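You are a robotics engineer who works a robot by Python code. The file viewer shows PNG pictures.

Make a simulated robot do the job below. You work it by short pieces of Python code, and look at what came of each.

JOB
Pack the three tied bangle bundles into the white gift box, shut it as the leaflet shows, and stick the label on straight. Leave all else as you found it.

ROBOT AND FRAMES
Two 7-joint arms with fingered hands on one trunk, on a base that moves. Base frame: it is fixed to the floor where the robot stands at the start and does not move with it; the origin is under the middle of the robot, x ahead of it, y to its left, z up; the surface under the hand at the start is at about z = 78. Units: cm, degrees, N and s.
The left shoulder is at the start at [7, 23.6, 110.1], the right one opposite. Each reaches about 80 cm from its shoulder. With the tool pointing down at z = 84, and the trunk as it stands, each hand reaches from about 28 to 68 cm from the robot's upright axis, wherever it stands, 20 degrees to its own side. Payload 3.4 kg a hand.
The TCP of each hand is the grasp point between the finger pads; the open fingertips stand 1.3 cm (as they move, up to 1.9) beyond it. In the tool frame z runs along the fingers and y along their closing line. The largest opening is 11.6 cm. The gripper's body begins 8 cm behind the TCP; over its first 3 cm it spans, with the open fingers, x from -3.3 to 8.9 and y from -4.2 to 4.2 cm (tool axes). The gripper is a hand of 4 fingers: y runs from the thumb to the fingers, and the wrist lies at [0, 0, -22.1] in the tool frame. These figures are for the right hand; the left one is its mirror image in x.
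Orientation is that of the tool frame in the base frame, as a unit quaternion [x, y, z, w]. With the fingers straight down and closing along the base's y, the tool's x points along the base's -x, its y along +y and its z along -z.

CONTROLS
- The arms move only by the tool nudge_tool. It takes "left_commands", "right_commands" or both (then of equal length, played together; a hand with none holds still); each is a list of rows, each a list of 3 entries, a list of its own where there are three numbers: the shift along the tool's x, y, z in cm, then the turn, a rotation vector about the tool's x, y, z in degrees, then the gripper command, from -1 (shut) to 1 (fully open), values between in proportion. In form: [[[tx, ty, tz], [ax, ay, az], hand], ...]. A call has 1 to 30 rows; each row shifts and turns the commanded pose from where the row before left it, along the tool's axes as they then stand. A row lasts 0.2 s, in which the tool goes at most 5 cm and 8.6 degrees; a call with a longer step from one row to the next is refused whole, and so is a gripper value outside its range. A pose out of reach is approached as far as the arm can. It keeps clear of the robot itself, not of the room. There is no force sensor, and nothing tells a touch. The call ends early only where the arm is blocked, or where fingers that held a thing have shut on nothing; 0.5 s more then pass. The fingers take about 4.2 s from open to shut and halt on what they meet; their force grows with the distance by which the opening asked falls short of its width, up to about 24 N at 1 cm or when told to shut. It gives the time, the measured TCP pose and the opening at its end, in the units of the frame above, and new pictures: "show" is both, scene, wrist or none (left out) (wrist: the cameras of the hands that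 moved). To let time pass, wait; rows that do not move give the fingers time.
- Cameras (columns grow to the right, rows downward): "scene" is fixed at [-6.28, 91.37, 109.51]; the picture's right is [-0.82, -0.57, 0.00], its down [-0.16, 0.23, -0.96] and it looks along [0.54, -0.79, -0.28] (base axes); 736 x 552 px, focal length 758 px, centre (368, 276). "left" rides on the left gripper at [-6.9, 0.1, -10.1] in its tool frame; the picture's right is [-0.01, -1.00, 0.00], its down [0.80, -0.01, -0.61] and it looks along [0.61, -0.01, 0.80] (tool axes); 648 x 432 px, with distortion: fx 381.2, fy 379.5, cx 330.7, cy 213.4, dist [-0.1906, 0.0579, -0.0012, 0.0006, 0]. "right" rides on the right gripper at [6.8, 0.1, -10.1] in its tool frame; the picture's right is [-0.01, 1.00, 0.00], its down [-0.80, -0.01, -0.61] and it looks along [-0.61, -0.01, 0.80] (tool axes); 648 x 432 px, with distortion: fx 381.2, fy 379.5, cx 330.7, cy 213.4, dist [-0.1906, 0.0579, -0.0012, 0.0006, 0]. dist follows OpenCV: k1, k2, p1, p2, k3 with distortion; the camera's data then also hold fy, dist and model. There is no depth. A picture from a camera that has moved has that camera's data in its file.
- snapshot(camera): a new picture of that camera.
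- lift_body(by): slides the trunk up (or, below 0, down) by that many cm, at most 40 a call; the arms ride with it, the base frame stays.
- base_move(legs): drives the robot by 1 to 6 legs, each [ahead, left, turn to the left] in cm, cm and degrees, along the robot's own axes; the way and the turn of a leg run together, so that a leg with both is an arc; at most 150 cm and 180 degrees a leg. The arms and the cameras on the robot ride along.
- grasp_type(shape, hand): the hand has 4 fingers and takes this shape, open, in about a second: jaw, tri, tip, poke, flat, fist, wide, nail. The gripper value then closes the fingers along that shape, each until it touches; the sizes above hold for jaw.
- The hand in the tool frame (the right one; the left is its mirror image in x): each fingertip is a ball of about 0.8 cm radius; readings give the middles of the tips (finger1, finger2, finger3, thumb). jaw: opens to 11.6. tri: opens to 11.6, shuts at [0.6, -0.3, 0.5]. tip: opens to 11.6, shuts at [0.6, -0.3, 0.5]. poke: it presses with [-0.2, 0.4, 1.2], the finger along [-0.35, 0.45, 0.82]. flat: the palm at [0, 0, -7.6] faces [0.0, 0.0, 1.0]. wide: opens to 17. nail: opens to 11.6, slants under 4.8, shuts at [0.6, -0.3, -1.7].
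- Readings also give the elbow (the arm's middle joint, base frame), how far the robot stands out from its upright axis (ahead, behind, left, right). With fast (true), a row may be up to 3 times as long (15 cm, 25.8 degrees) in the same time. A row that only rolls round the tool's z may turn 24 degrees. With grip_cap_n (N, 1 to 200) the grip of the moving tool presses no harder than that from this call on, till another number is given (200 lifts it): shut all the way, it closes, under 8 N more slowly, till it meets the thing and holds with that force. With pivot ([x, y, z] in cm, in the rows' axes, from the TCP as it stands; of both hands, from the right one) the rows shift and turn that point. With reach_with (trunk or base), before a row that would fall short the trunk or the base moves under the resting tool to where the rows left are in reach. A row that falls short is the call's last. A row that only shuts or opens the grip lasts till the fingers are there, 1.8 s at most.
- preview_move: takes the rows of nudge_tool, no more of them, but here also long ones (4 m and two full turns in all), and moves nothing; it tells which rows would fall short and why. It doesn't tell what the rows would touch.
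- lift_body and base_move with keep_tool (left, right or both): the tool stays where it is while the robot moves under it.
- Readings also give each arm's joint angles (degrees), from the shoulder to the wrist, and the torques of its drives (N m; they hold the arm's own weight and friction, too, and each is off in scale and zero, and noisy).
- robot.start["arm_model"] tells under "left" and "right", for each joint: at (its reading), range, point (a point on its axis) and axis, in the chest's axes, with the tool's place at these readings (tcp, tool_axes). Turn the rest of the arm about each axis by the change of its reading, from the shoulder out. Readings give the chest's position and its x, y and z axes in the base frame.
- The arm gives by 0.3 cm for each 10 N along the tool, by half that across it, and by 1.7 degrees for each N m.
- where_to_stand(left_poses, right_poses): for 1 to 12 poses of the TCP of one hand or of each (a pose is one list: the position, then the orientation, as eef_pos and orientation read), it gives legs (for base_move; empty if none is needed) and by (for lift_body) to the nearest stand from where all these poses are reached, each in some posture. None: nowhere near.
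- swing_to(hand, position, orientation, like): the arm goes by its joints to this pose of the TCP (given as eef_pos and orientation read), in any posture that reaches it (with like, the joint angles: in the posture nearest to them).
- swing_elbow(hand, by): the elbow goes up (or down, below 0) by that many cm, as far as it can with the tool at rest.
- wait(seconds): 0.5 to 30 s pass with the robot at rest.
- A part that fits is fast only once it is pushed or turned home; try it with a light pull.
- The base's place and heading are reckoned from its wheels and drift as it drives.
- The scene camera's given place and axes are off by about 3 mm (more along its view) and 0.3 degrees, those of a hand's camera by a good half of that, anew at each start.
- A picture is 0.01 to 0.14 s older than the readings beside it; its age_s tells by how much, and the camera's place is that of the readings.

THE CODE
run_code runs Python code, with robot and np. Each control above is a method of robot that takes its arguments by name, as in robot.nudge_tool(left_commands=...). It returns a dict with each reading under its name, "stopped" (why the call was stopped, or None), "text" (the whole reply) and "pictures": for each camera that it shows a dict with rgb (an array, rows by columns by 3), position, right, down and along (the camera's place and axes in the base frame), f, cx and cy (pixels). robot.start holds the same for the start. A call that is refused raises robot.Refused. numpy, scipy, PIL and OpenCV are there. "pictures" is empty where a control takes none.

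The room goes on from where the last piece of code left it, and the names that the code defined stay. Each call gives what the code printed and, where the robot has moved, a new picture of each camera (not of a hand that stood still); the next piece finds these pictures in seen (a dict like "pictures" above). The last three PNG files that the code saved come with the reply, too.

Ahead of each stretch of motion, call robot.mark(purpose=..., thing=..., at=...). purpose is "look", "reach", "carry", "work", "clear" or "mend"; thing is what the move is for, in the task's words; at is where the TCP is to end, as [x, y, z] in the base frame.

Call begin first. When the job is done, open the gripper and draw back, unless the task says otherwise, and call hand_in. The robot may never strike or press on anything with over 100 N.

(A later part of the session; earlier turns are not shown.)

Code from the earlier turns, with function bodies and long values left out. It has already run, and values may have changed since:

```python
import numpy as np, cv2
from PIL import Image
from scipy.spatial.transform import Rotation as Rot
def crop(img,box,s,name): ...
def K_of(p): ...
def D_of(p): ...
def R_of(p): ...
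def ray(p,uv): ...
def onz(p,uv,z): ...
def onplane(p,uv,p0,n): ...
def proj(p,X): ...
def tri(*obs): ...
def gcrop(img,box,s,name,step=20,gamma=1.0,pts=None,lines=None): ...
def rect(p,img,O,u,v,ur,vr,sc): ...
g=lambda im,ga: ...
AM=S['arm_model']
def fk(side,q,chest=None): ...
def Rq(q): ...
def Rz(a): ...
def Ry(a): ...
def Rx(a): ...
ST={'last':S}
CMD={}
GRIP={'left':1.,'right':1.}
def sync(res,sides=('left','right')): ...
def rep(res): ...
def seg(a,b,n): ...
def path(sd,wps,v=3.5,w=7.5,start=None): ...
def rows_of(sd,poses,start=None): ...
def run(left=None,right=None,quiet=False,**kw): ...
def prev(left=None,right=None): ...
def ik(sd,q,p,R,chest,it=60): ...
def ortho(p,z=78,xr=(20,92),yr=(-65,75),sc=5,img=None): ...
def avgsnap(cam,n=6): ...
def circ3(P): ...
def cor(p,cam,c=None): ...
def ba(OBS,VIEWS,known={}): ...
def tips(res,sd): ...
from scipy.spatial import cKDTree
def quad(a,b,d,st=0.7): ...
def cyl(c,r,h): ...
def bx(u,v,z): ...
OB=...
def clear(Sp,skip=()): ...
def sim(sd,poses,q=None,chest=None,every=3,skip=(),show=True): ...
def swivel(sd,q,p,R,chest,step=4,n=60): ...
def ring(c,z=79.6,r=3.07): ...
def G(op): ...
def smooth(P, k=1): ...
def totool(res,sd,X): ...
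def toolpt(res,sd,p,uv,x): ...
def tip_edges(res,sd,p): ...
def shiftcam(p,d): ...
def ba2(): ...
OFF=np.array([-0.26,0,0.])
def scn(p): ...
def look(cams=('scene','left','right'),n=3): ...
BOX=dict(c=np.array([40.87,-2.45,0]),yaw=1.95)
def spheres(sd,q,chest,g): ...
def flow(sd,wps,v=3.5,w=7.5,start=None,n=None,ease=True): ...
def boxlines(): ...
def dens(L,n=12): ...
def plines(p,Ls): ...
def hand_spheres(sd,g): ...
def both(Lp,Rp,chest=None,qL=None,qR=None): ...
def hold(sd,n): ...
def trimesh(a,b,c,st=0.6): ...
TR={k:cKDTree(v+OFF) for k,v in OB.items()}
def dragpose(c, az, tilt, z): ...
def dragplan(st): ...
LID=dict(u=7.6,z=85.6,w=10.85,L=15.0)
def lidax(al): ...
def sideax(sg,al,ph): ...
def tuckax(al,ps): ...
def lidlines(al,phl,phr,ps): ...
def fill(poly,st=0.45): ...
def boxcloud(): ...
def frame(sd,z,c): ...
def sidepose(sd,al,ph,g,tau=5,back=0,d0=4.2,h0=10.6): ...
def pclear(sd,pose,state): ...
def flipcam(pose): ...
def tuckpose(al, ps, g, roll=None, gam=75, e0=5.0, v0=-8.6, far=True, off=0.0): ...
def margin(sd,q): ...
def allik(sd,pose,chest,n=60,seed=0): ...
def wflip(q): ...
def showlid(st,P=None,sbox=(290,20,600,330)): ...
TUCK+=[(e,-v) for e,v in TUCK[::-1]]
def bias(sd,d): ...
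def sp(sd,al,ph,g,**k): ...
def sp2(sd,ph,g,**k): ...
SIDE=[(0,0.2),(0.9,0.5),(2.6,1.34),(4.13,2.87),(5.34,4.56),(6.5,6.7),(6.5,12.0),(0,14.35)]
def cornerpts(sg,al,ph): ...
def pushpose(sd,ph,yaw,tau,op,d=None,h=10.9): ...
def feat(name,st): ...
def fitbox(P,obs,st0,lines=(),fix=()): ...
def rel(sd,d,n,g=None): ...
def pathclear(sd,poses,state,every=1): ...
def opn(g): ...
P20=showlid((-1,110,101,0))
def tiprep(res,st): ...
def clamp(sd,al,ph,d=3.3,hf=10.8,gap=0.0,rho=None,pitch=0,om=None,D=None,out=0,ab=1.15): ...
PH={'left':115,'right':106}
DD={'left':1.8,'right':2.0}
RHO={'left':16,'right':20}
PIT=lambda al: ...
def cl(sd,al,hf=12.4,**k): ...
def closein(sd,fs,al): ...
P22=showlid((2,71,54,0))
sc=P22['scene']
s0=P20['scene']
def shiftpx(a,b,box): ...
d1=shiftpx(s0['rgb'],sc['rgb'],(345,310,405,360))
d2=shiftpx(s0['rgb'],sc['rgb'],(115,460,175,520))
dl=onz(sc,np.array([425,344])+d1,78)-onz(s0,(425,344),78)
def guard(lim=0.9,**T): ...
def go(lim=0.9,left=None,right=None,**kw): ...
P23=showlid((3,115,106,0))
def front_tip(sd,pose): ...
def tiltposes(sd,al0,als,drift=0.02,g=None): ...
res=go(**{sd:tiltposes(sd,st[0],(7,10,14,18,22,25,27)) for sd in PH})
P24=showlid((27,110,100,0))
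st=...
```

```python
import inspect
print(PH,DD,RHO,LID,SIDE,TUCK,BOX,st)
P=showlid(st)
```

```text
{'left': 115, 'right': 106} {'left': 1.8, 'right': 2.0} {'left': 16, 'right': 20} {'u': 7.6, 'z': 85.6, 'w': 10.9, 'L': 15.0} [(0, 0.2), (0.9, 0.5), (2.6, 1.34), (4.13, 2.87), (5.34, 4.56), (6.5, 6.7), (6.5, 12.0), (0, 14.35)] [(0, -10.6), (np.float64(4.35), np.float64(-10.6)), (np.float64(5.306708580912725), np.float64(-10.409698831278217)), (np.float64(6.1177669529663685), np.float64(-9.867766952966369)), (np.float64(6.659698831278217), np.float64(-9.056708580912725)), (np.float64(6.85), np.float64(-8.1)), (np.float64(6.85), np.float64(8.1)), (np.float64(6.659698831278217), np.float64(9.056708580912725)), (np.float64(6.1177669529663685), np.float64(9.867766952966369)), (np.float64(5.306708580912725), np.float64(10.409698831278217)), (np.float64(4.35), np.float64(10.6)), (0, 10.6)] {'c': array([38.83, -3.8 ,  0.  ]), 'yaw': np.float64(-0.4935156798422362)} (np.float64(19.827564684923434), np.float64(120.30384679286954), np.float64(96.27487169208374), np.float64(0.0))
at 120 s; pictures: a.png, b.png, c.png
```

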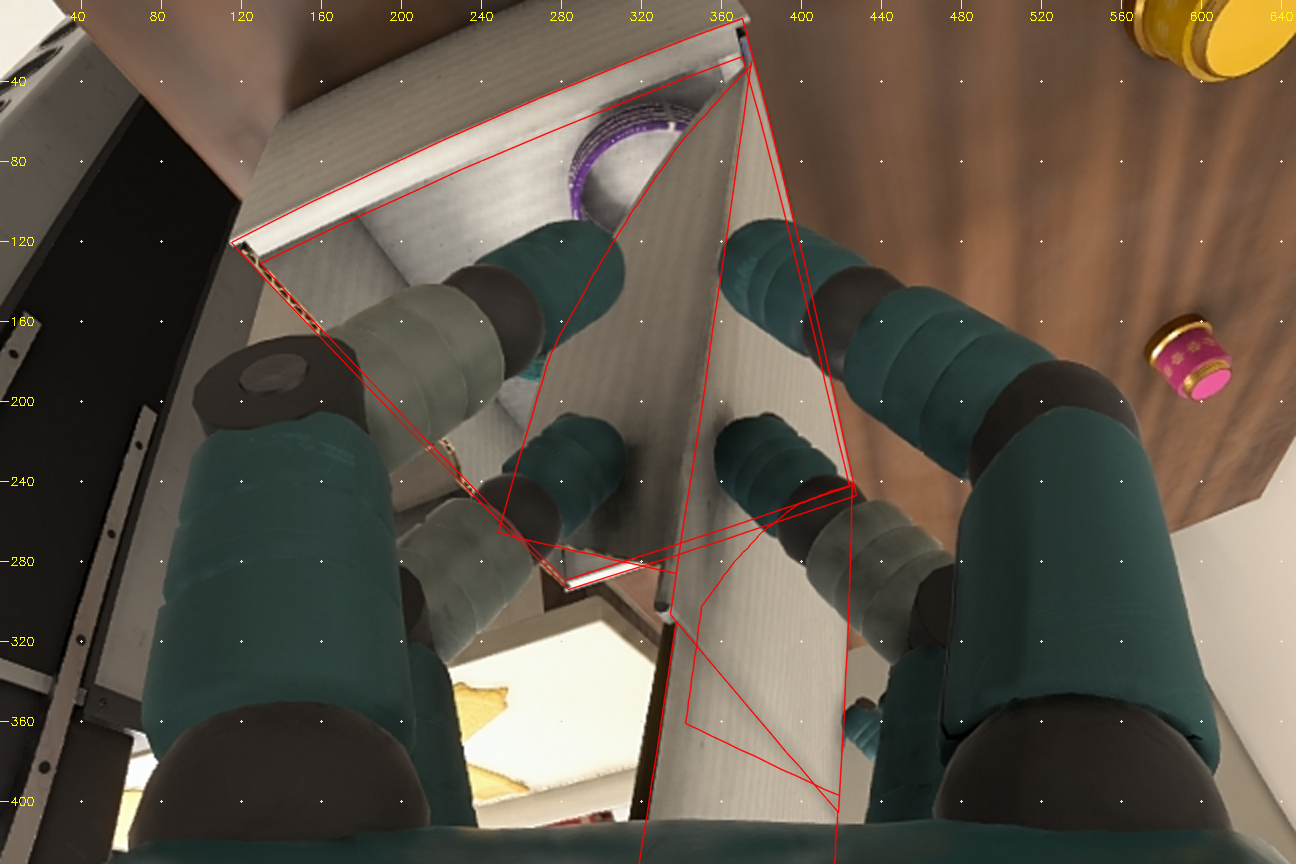

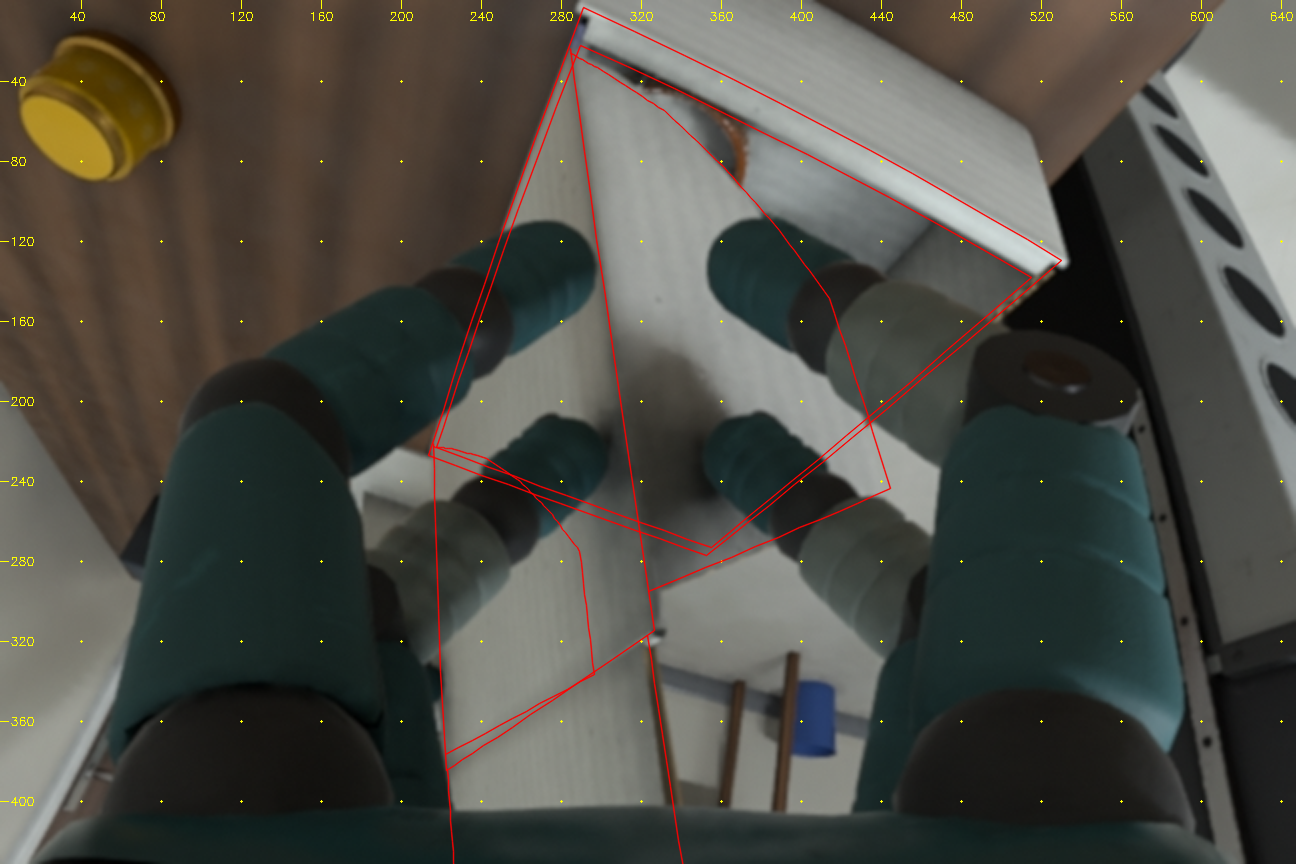

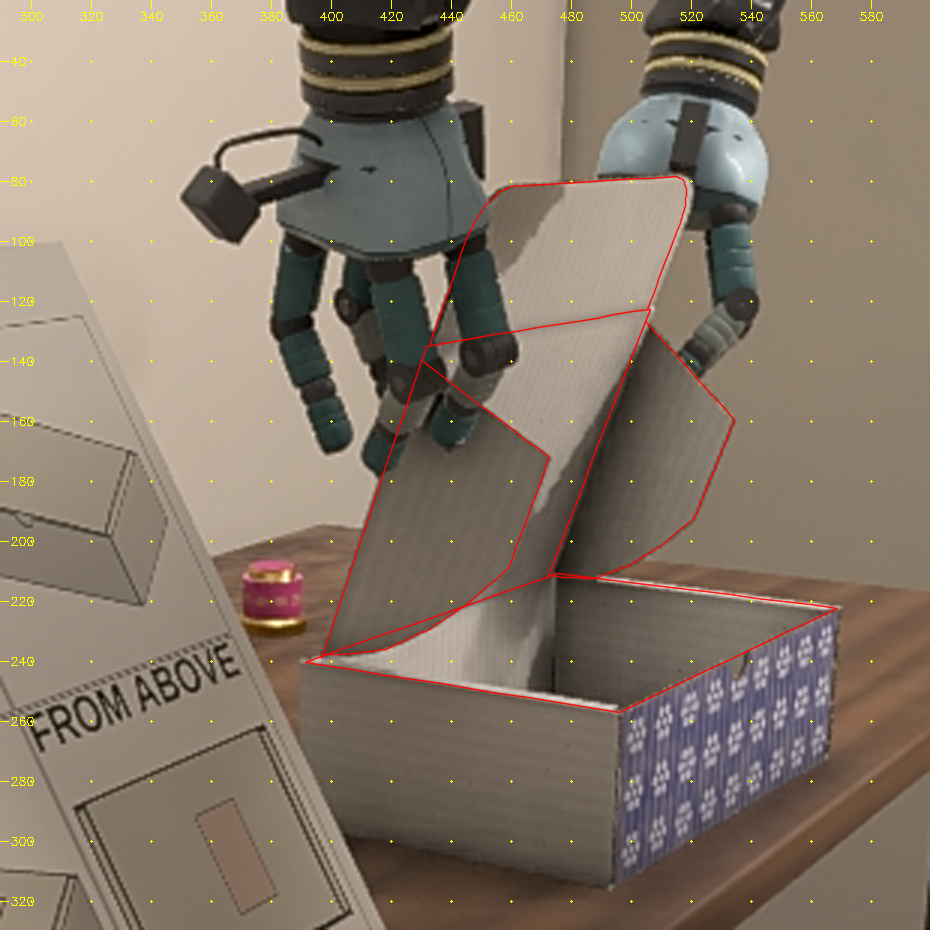

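```python
print([PIT(a) for a in (20,30,45,60)])
for sd in ('left','right'):
    print(sd,CMD[sd][0],opn(GRIP[sd]))
    for a in (20,22,25,30,40,45,50,55,60):
        p=cl(sd,a,12.1);print(a,p[0],round(opn(p[2]),2),np.degrees(Rot.from_matrix(CMD[sd][1].T@p[1]).as_rotvec()).round(1))
    sim(sd,[cl(sd,a,12.1) for a in range(22,62,3)],skip=('lid','box'))
```

```text
[np.float64(10.4), np.float64(10.571428571428571), np.float64(9.285714285714285), np.float64(8.0)]
left [42.45  7.93 96.55] 1.37
20 [42.64  8.26 96.65] 1.4 [-0.3  0.2  0.5]
22 [42.27  8.27 96.44] 1.41 [-0.   0.1  0.5]
25 [41.74  8.27 96.11] 1.44 [ 0.4 -0.   0.4]
30 [40.9   8.29 95.47] 1.52 [ 0.1  0.1 -0.2]
40 [39.46  8.31 93.97] 1.78 [-0.3  0.4 -1.8]
45 [38.87  8.33 93.13] 1.98 [-0.4  0.5 -2.9]
50 [38.38  8.34 92.23] 2.23 [-0.5  0.6 -4. ]
55 [38.    8.36 91.3 ] 2.58 [-0.6  0.7 -5.3]
60 [37.77  8.37 90.33] 3.04 [-0.6  0.8 -6.8]
0 [42.27  8.27 96.44] e0.0 [  33   52  -82  134 -142   71   60] elb [ 34.  44. 122.] hand ('leaflet', 4.1) arm ('leaflet', 12.8)
3 [40.75  8.29 95.33] e0.0 [  31   53  -83  134 -146   70   62] elb [ 33.  44. 121.] hand ('leaflet', 4.7) arm ('leaflet', 12.8)
6 [39.46  8.31 93.97] e0.0 [  29   53  -85  134 -149   68   64] elb [ 32.  44. 121.] hand ('leaflet', 5.1) arm ('leaflet', 12.6)
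9 [38.47  8.34 92.42] e0.0 [  26   52  -86  132 -152   66   66] elb [ 31.  44. 120.] hand ('leaflet', 5.2) arm ('leaflet', 12.2)
12 [37.84  8.36 90.72] e0.0 [  24   52  -86  129 -155   64   68] elb [ 31.  43. 120.] hand ('leaflet', 5.1) arm ('leaflet', 11.8)
13 [37.73  8.37 90.13] e0.0 [  24   52  -86  128 -155   63   69] elb [ 31.  43. 120.] hand ('leaflet', 4.9) arm ('leaflet', 11.6)
right [ 42.6  -16.34  96.35] 1.64
20 [ 42.46 -16.01  96.48] 1.67 [0.1 0.1 1. ]
22 [ 42.09 -16.01  96.27] 1.68 [0.4 0.2 1. ]
25 [ 41.56 -16.01  95.93] 1.71 [0.8 0.3 1.1]
30 [ 40.74 -16.01  95.27] 1.8 [0.6 0.1 1.7]
40 [ 39.32 -16.02  93.74] 2.07 [ 0.4 -0.2  3.6]
45 [ 38.74 -16.03  92.89] 2.28 [ 0.4 -0.3  4.7]
50 [ 38.26 -16.03  91.98] 2.55 [ 0.4 -0.5  6. ]
55 [ 37.91 -16.05  91.03] 2.91 [ 0.5 -0.6  7.5]
60 [ 37.7  -16.06  90.05] 3.4 [ 0.7 -0.7  9.2]
0 [ 42.09 -16.01  96.27] e0.0 [  24   72  -71  136 -131   56   42] elb [ 28. -49. 127.] hand ('pots', 26.0) arm ('pots', 38.0)
3 [ 40.58 -16.01  95.13] e0.0 [  22   72  -73  136 -135   54   45] elb [ 28. -49. 127.] hand ('pots', 26.5) arm ('pots', 38.1)
6 [ 39.32 -16.02  93.74] e0.0 [  19   72  -74  135 -139   52   47] elb [ 27. -49. 127.] hand ('pots', 26.8) arm ('pots', 37.8)
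9 [ 38.35 -16.03  92.17] e0.0 [  17   71  -75  134 -142   50   50] elb [ 27. -49. 126.] hand ('pots', 26.7) arm ('pots', 37.4)
12 [ 37.76 -16.05  90.45] e0.0 [  15   70  -76  131 -144   48   53] elb [ 27. -48. 126.] hand ('pots', 26.4) arm ('pots', 36.6)
13 [ 37.67 -16.06  89.86] e0.0 [  14   69  -76  130 -145   47   54] elb [ 26. -48. 125.] hand ('pots', 26.2) arm ('pots', 36.4)
at 120 s; pictures: none, as the robot has not moved
```

```python
PH={'left':119,'right':107}
A=[22,25,29,33,37,40,42]
Lp=[cl('left',a,12.1) for a in A];Rp=[cl('right',a,12.1) for a in A]
robot.mark(purpose='work',thing='lid of the white gift box',at=Rp[-1][0].tolist())
res=go(left=Lp,right=Rp)
st=(42,119,104,0);tiprep(res,st);P=showlid(st)
```

```text
guard left 4.3 ik 0.0
guard right 26.0 ik 0.0
t 122.2 stopped None chest [15.99, -0.12, 137.03] base [15.78, 0.09, -0.1]
left [39.06, 8.3, 93.67] err [-0.09  0.03  0.03] [-0.5  -0.12 -0.09] open 1.79 q [28.4, 53.4, -85.7, 133.9, -151.4, 66.7, 67.3] elbow [31.77, 43.94, 120.99]
right [39.04, -16.03, 93.47] err [-0.02 -0.02  0.07] [0.03 0.02 0.2 ] open 2.15 q [18.1, 72.1, -73.9, 135.5, -139.7, 51.4, 48.0] elbow [26.82, -48.69, 126.76]
left [[3.32, 1.75, 10.73], [-0.23, 2.06, 12.19], [-1.12, -0.88, 10.4], [2.48, -1.12, 9.05]]
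right [[3.43, 1.83, 10.48], [0.11, 2.2, 12.24], [-1.15, -0.98, 10.19], [2.19, -1.15, 8.53]]
at 122 s; pictures: scene, right, left, a.png, b.png, c.png
```

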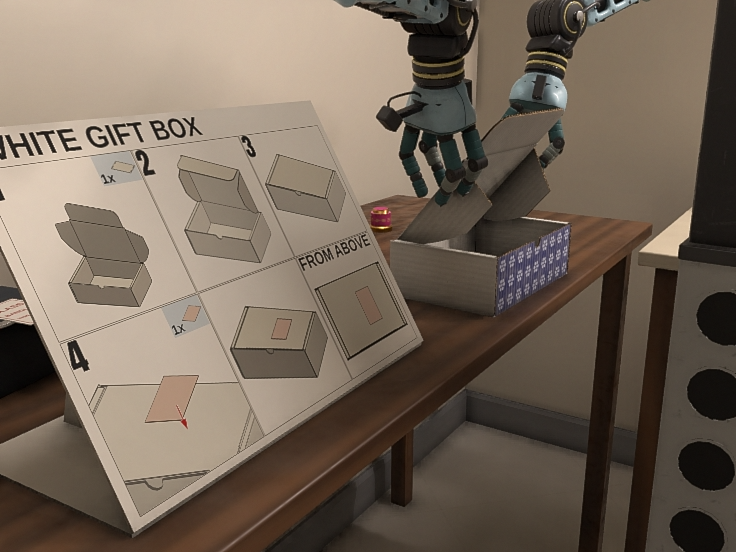

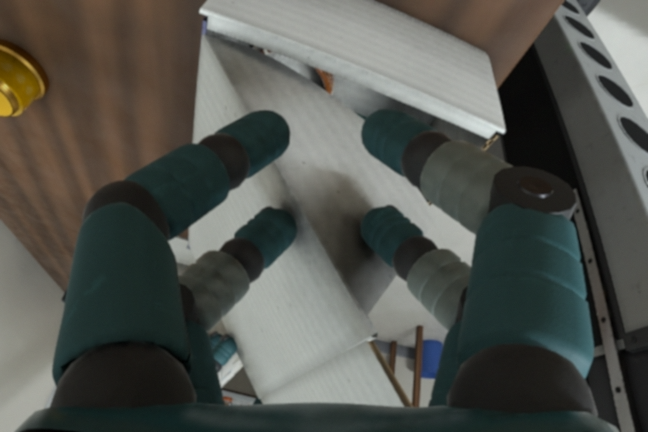

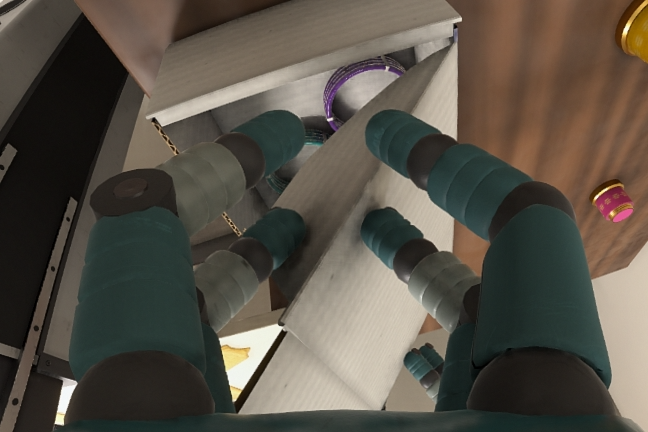

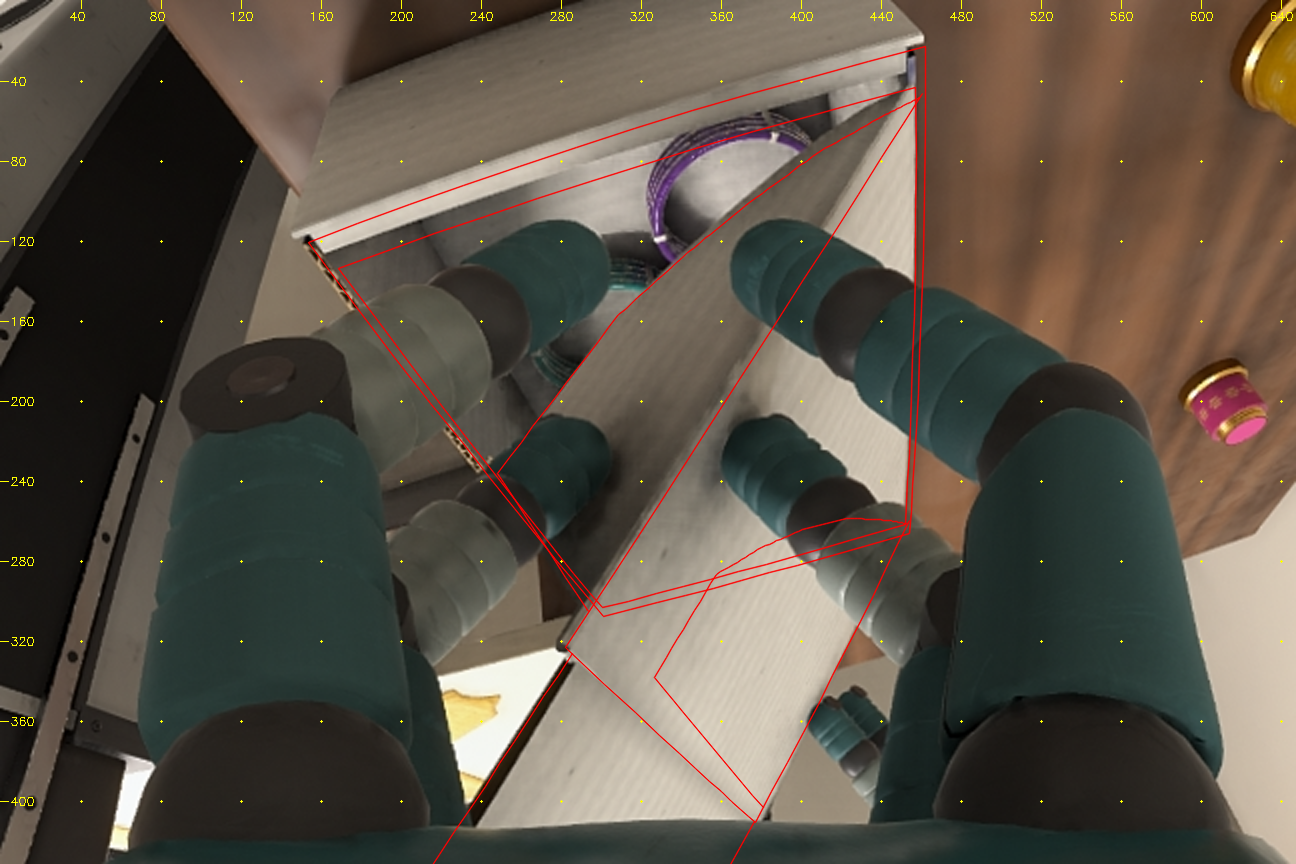

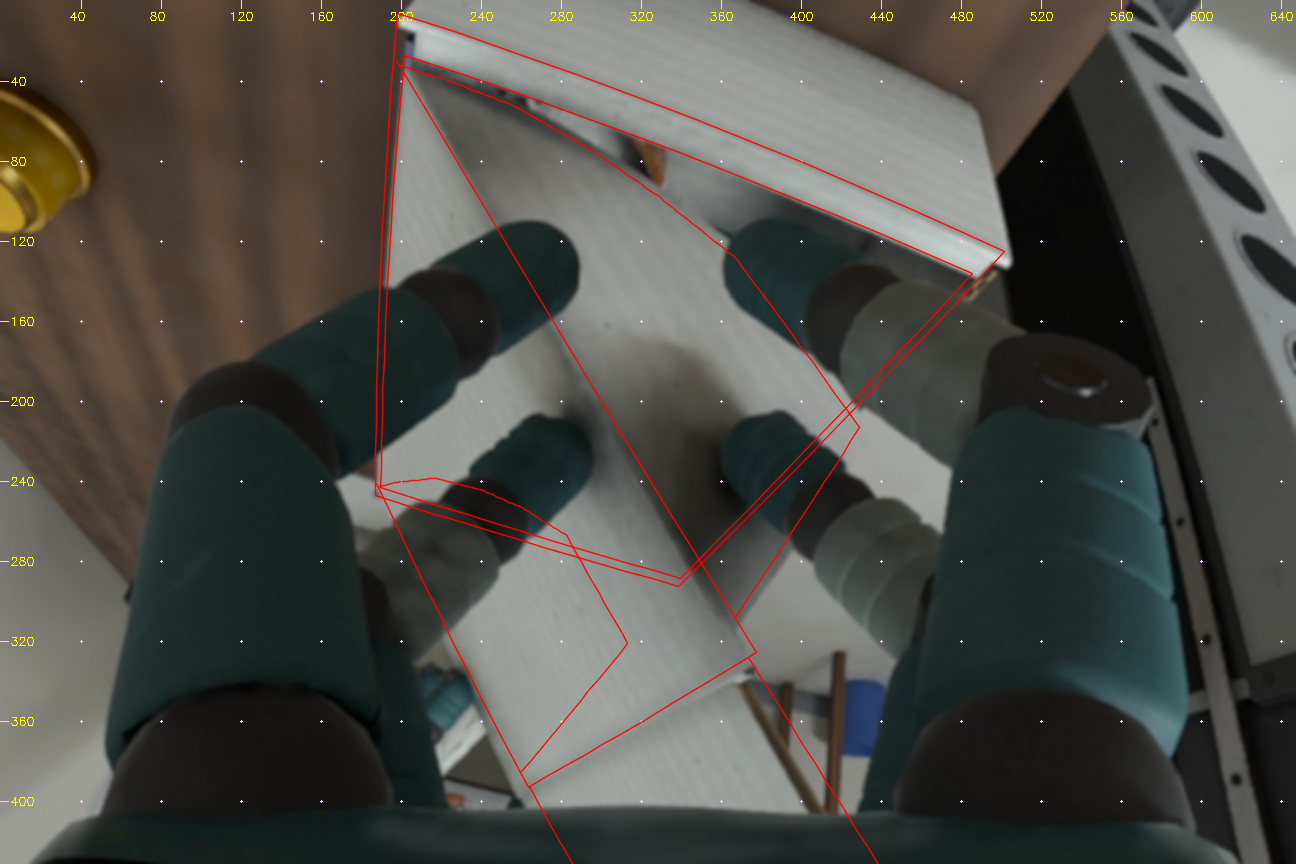

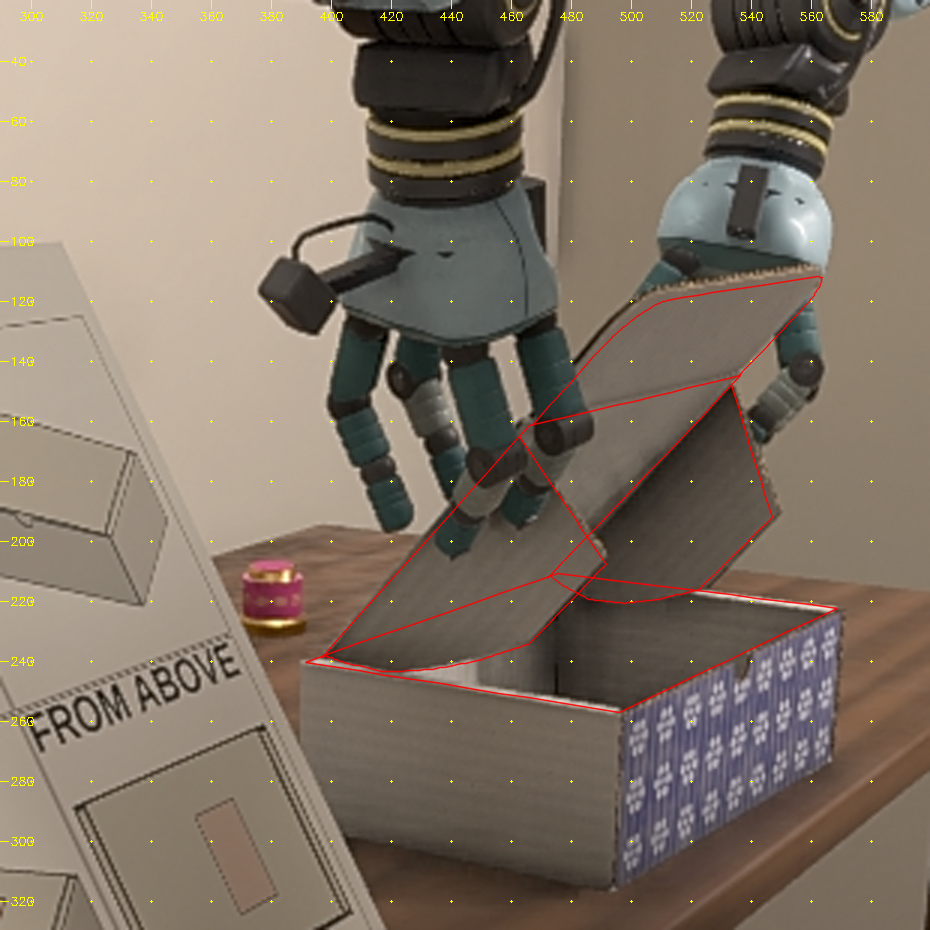

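```python
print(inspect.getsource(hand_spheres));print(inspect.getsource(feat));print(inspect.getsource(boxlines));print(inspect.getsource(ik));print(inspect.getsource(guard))
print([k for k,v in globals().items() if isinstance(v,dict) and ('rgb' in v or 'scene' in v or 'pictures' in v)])
Image.fromarray(robot.start['pictures']['scene']['rgb']).save('a.png')
Image.fromarray(robot.start['pictures']['right']['rgb']).resize((1296,864)).save('b.png')
print(robot.start['text'])
import os;print(os.listdir('.'))
```

```text
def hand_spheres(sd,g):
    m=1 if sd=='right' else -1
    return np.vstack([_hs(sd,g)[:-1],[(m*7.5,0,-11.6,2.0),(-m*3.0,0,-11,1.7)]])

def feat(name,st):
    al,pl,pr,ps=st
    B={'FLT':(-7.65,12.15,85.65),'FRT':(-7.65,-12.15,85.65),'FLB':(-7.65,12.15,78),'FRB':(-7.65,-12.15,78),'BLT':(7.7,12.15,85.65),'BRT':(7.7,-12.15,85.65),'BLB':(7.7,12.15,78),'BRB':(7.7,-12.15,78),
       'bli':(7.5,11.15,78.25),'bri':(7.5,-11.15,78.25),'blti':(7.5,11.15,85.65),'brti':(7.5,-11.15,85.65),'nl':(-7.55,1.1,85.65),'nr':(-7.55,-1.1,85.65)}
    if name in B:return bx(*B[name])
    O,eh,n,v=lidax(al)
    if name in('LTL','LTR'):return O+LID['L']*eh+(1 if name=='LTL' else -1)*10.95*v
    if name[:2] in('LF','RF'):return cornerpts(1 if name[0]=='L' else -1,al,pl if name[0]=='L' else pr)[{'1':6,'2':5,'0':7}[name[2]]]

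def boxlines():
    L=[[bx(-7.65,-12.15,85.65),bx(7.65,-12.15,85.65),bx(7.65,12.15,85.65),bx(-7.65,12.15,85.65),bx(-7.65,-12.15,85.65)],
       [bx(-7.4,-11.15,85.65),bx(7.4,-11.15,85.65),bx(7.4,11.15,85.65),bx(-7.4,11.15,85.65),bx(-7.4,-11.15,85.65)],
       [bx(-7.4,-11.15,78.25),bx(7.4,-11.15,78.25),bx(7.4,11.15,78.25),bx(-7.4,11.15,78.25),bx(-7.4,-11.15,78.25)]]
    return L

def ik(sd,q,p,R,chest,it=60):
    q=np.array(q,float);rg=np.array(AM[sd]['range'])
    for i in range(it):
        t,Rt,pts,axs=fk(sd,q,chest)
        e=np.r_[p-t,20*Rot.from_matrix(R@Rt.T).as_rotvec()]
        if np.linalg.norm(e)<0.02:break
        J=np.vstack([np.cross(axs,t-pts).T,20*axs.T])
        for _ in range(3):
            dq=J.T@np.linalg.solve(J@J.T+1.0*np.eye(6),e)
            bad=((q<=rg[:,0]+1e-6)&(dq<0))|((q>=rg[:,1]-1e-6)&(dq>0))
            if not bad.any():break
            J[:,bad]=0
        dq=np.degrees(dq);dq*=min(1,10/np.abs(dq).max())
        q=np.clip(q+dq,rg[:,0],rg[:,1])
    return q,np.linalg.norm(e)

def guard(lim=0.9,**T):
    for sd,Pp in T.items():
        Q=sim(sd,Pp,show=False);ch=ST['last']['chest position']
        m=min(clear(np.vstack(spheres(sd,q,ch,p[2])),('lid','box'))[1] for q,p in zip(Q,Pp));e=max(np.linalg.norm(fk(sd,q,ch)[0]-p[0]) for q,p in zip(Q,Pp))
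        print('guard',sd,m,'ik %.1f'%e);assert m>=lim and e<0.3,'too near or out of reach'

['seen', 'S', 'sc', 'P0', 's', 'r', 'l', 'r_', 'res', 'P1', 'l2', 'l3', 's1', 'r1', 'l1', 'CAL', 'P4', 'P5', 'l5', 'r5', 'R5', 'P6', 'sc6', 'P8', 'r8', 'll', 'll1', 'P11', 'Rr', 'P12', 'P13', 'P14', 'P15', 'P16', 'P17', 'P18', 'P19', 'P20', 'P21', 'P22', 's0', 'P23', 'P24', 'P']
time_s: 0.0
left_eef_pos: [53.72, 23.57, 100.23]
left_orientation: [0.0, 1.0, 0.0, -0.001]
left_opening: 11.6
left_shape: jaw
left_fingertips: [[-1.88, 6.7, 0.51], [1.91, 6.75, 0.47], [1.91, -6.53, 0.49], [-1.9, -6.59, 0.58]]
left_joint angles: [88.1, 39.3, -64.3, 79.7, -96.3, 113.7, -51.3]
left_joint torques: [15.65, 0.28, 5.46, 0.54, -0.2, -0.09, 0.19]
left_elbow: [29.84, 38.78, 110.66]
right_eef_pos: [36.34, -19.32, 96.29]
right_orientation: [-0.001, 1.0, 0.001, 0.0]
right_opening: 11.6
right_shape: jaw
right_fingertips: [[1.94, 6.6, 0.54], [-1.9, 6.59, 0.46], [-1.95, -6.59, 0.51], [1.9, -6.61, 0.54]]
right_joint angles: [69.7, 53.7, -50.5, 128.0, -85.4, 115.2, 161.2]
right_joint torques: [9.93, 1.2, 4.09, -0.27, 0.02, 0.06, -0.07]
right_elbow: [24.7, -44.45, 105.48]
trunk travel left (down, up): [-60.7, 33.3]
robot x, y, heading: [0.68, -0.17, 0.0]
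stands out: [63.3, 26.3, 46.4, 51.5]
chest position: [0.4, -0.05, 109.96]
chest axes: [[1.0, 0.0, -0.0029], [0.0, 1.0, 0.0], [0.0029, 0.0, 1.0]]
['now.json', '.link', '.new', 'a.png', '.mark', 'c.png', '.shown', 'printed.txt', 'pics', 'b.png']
at 122 s; pictures: a.png, b.png
```

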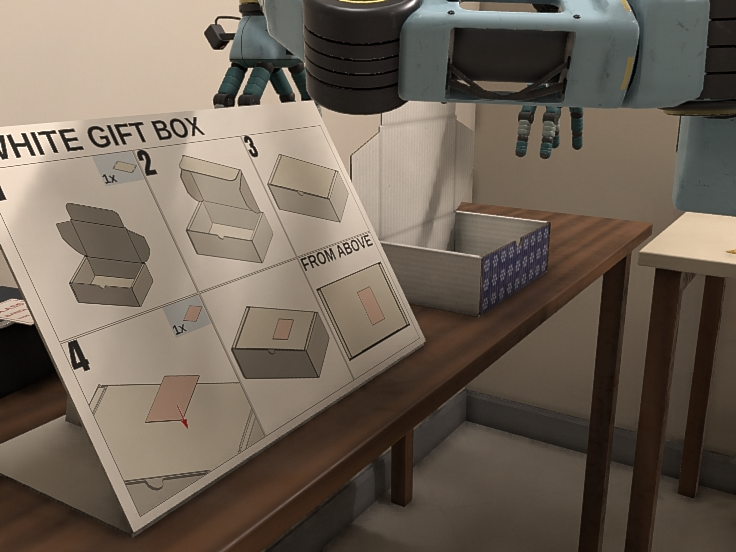

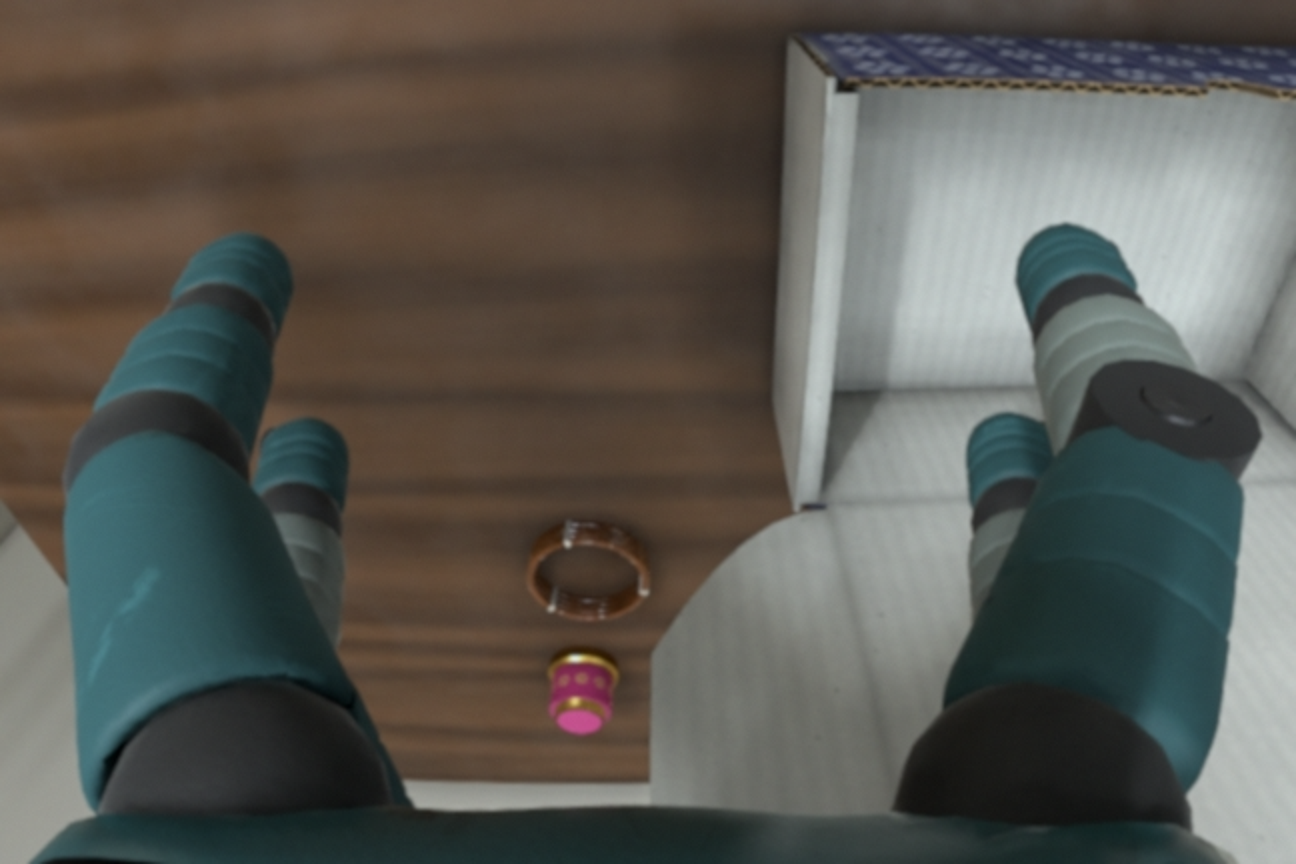

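```python
Kh=np.array([[381.2,0,330.7],[0,379.5,213.4],[0,0,1]]);dh=np.array([-0.1906,0.0579,-0.0012,0.0006,0])
def toolpt(uv,x=1.9):
    n=cv2.undistortPoints(np.array([[uv]],float),Kh,dh)[0,0];d=n[0]*np.array([-0.01,1,0])+n[1]*np.array([-0.8,-0.01,-0.61])+np.array([-0.61,-0.01,0.8]);o=np.array([6.8,0.1,-10.1])
    return (o+d*(x-o[0])/d[0])[1:].round(1)
print('open',[toolpt(np.array(u)/2) for u in [(243,280),(222,330),(157,470),(247,810),(1068,275),(1085,320),(1165,440),(1040,815)]])
print('2.15',[toolpt(u) for u in [(265,137),(222,161),(130,225),(125,405),(388,136),(430,160),(525,222),(520,408)]])
st=fitbox(P,[('left','FLT',(147,117)),('left','BLT',(461,19)),('left','FLB',(170,43)),('left','LTL',(280,324)),('right','FRT',(505,131)),('right','BRT',(198,11)),('right','FRB',(488,53)),('right','LTR',(373,335)),('right','RF0',(367,309)),('scene','FLT',(496,257)),('scene','FRT',(570,223)),('scene','BLT',(391,240)),('scene','RF1',(549,190)),('scene','LF1',(491,203))],st)
tiprep(res,st)
print(AM['left']['range'],AM['right']['range'])
```

```text
open [array([-6.5,  0.2]), array([-6.1, -1.4]), array([-5.4, -4.4]), array([-2.8, -8. ]), array([6.3, 0.1]), array([ 5.9, -1.3]), array([ 5.6, -4. ]), array([ 2.5, -8. ])]
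2.15 [array([-1.9,  0.1]), array([-2.9, -1.3]), array([-4.3, -4. ]), array([-2.8, -8. ]), array([1.7, 0.1]), array([ 2.6, -1.4]), array([ 4.2, -4. ]), array([ 2.5, -8. ])]
box [38.65 -3.55 -0.8 ] state [ 41.11 126.63  99.73   0.  ] res [ 1.2  0.3 -0.3 -0.  -1.5  1.   0.7  0.2 -2.8 -0.1  4.2  0.6 -2.5 -1.4  3.6 -2.5 -1.5  6.5 -0.1  0.6 -0.5 -0.3 -0.2  0.7  0.   1.1  0.3 -0. ]
left [[3.07, 1.84, 10.63], [-0.49, 2.15, 12.07], [-1.36, -0.82, 10.33], [2.24, -1.06, 8.99]]
right [[3.68, 1.79, 10.28], [0.37, 2.2, 12.04], [-0.91, -1.0, 10.05], [2.43, -1.21, 8.38]]
[[-66.0, 170.0], [-23.0, 147.0], [-147.0, 147.0], [2.0, 144.0], [-164.0, 164.0], [-115.0, 115.0], [-172.0, 172.0]] [[-66.0, 170.0], [-23.0, 147.0], [-147.0, 147.0], [2.0, 144.0], [-164.0, 164.0], [-115.0, 115.0], [-172.0, 172.0]]
at 122 s; pictures: none, as the robot has not moved
```

```python
PH={'left':117,'right':104}
A=[44,47.5,51,54.5,57,58.5]
Lp=[cl('left',a,12.1) for a in A];Rp=[cl('right',a,12.1) for a in A]
print(Lp[0][0]-CMD['left'][0],Rp[0][0]-CMD['right'][0])
robot.mark(purpose='work',thing='lid of the white gift box',at=Rp[-1][0].tolist())
res=go(left=Lp,right=Rp)
st=(58,122,100,0);tiprep(res,st);P=showlid(st)
```

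```text
[-0.32  0.28 -0.34] [-0.43  0.21 -0.33]
guard left 5.1 ik 0.0
guard right 26.6 ik 0.0
t 124.1 stopped None chest [16.0, -0.13, 137.0] base [15.78, 0.09, -0.1]
left [37.71, 8.55, 90.61] err [ 0.04 -0.04 -0.01] [-0.09 -0.4   0.01] open 2.87 q [24.4, 52.8, -87.1, 129.9, -155.7, 62.9, 69.7] elbow [30.89, 43.54, 119.94]
right [37.49, -15.89, 90.25] err [-0.03 -0.06 -0.11] [ 0.1  -0.02  0.23] open 3.33 q [16.6, 69.7, -78.2, 131.2, -145.3, 47.4, 53.3] elbow [26.51, -48.66, 125.83]
left [[3.28, 2.28, 10.7], [-0.22, 2.13, 12.16], [-1.21, -0.89, 8.62], [2.35, -0.49, 7.41]]
right [[3.72, 2.68, 10.44], [0.24, 2.38, 12.22], [-1.09, -0.69, 8.42], [2.25, -0.24, 6.95]]
at 124 s; pictures: scene, right, left, a.png, b.png, c.png
```

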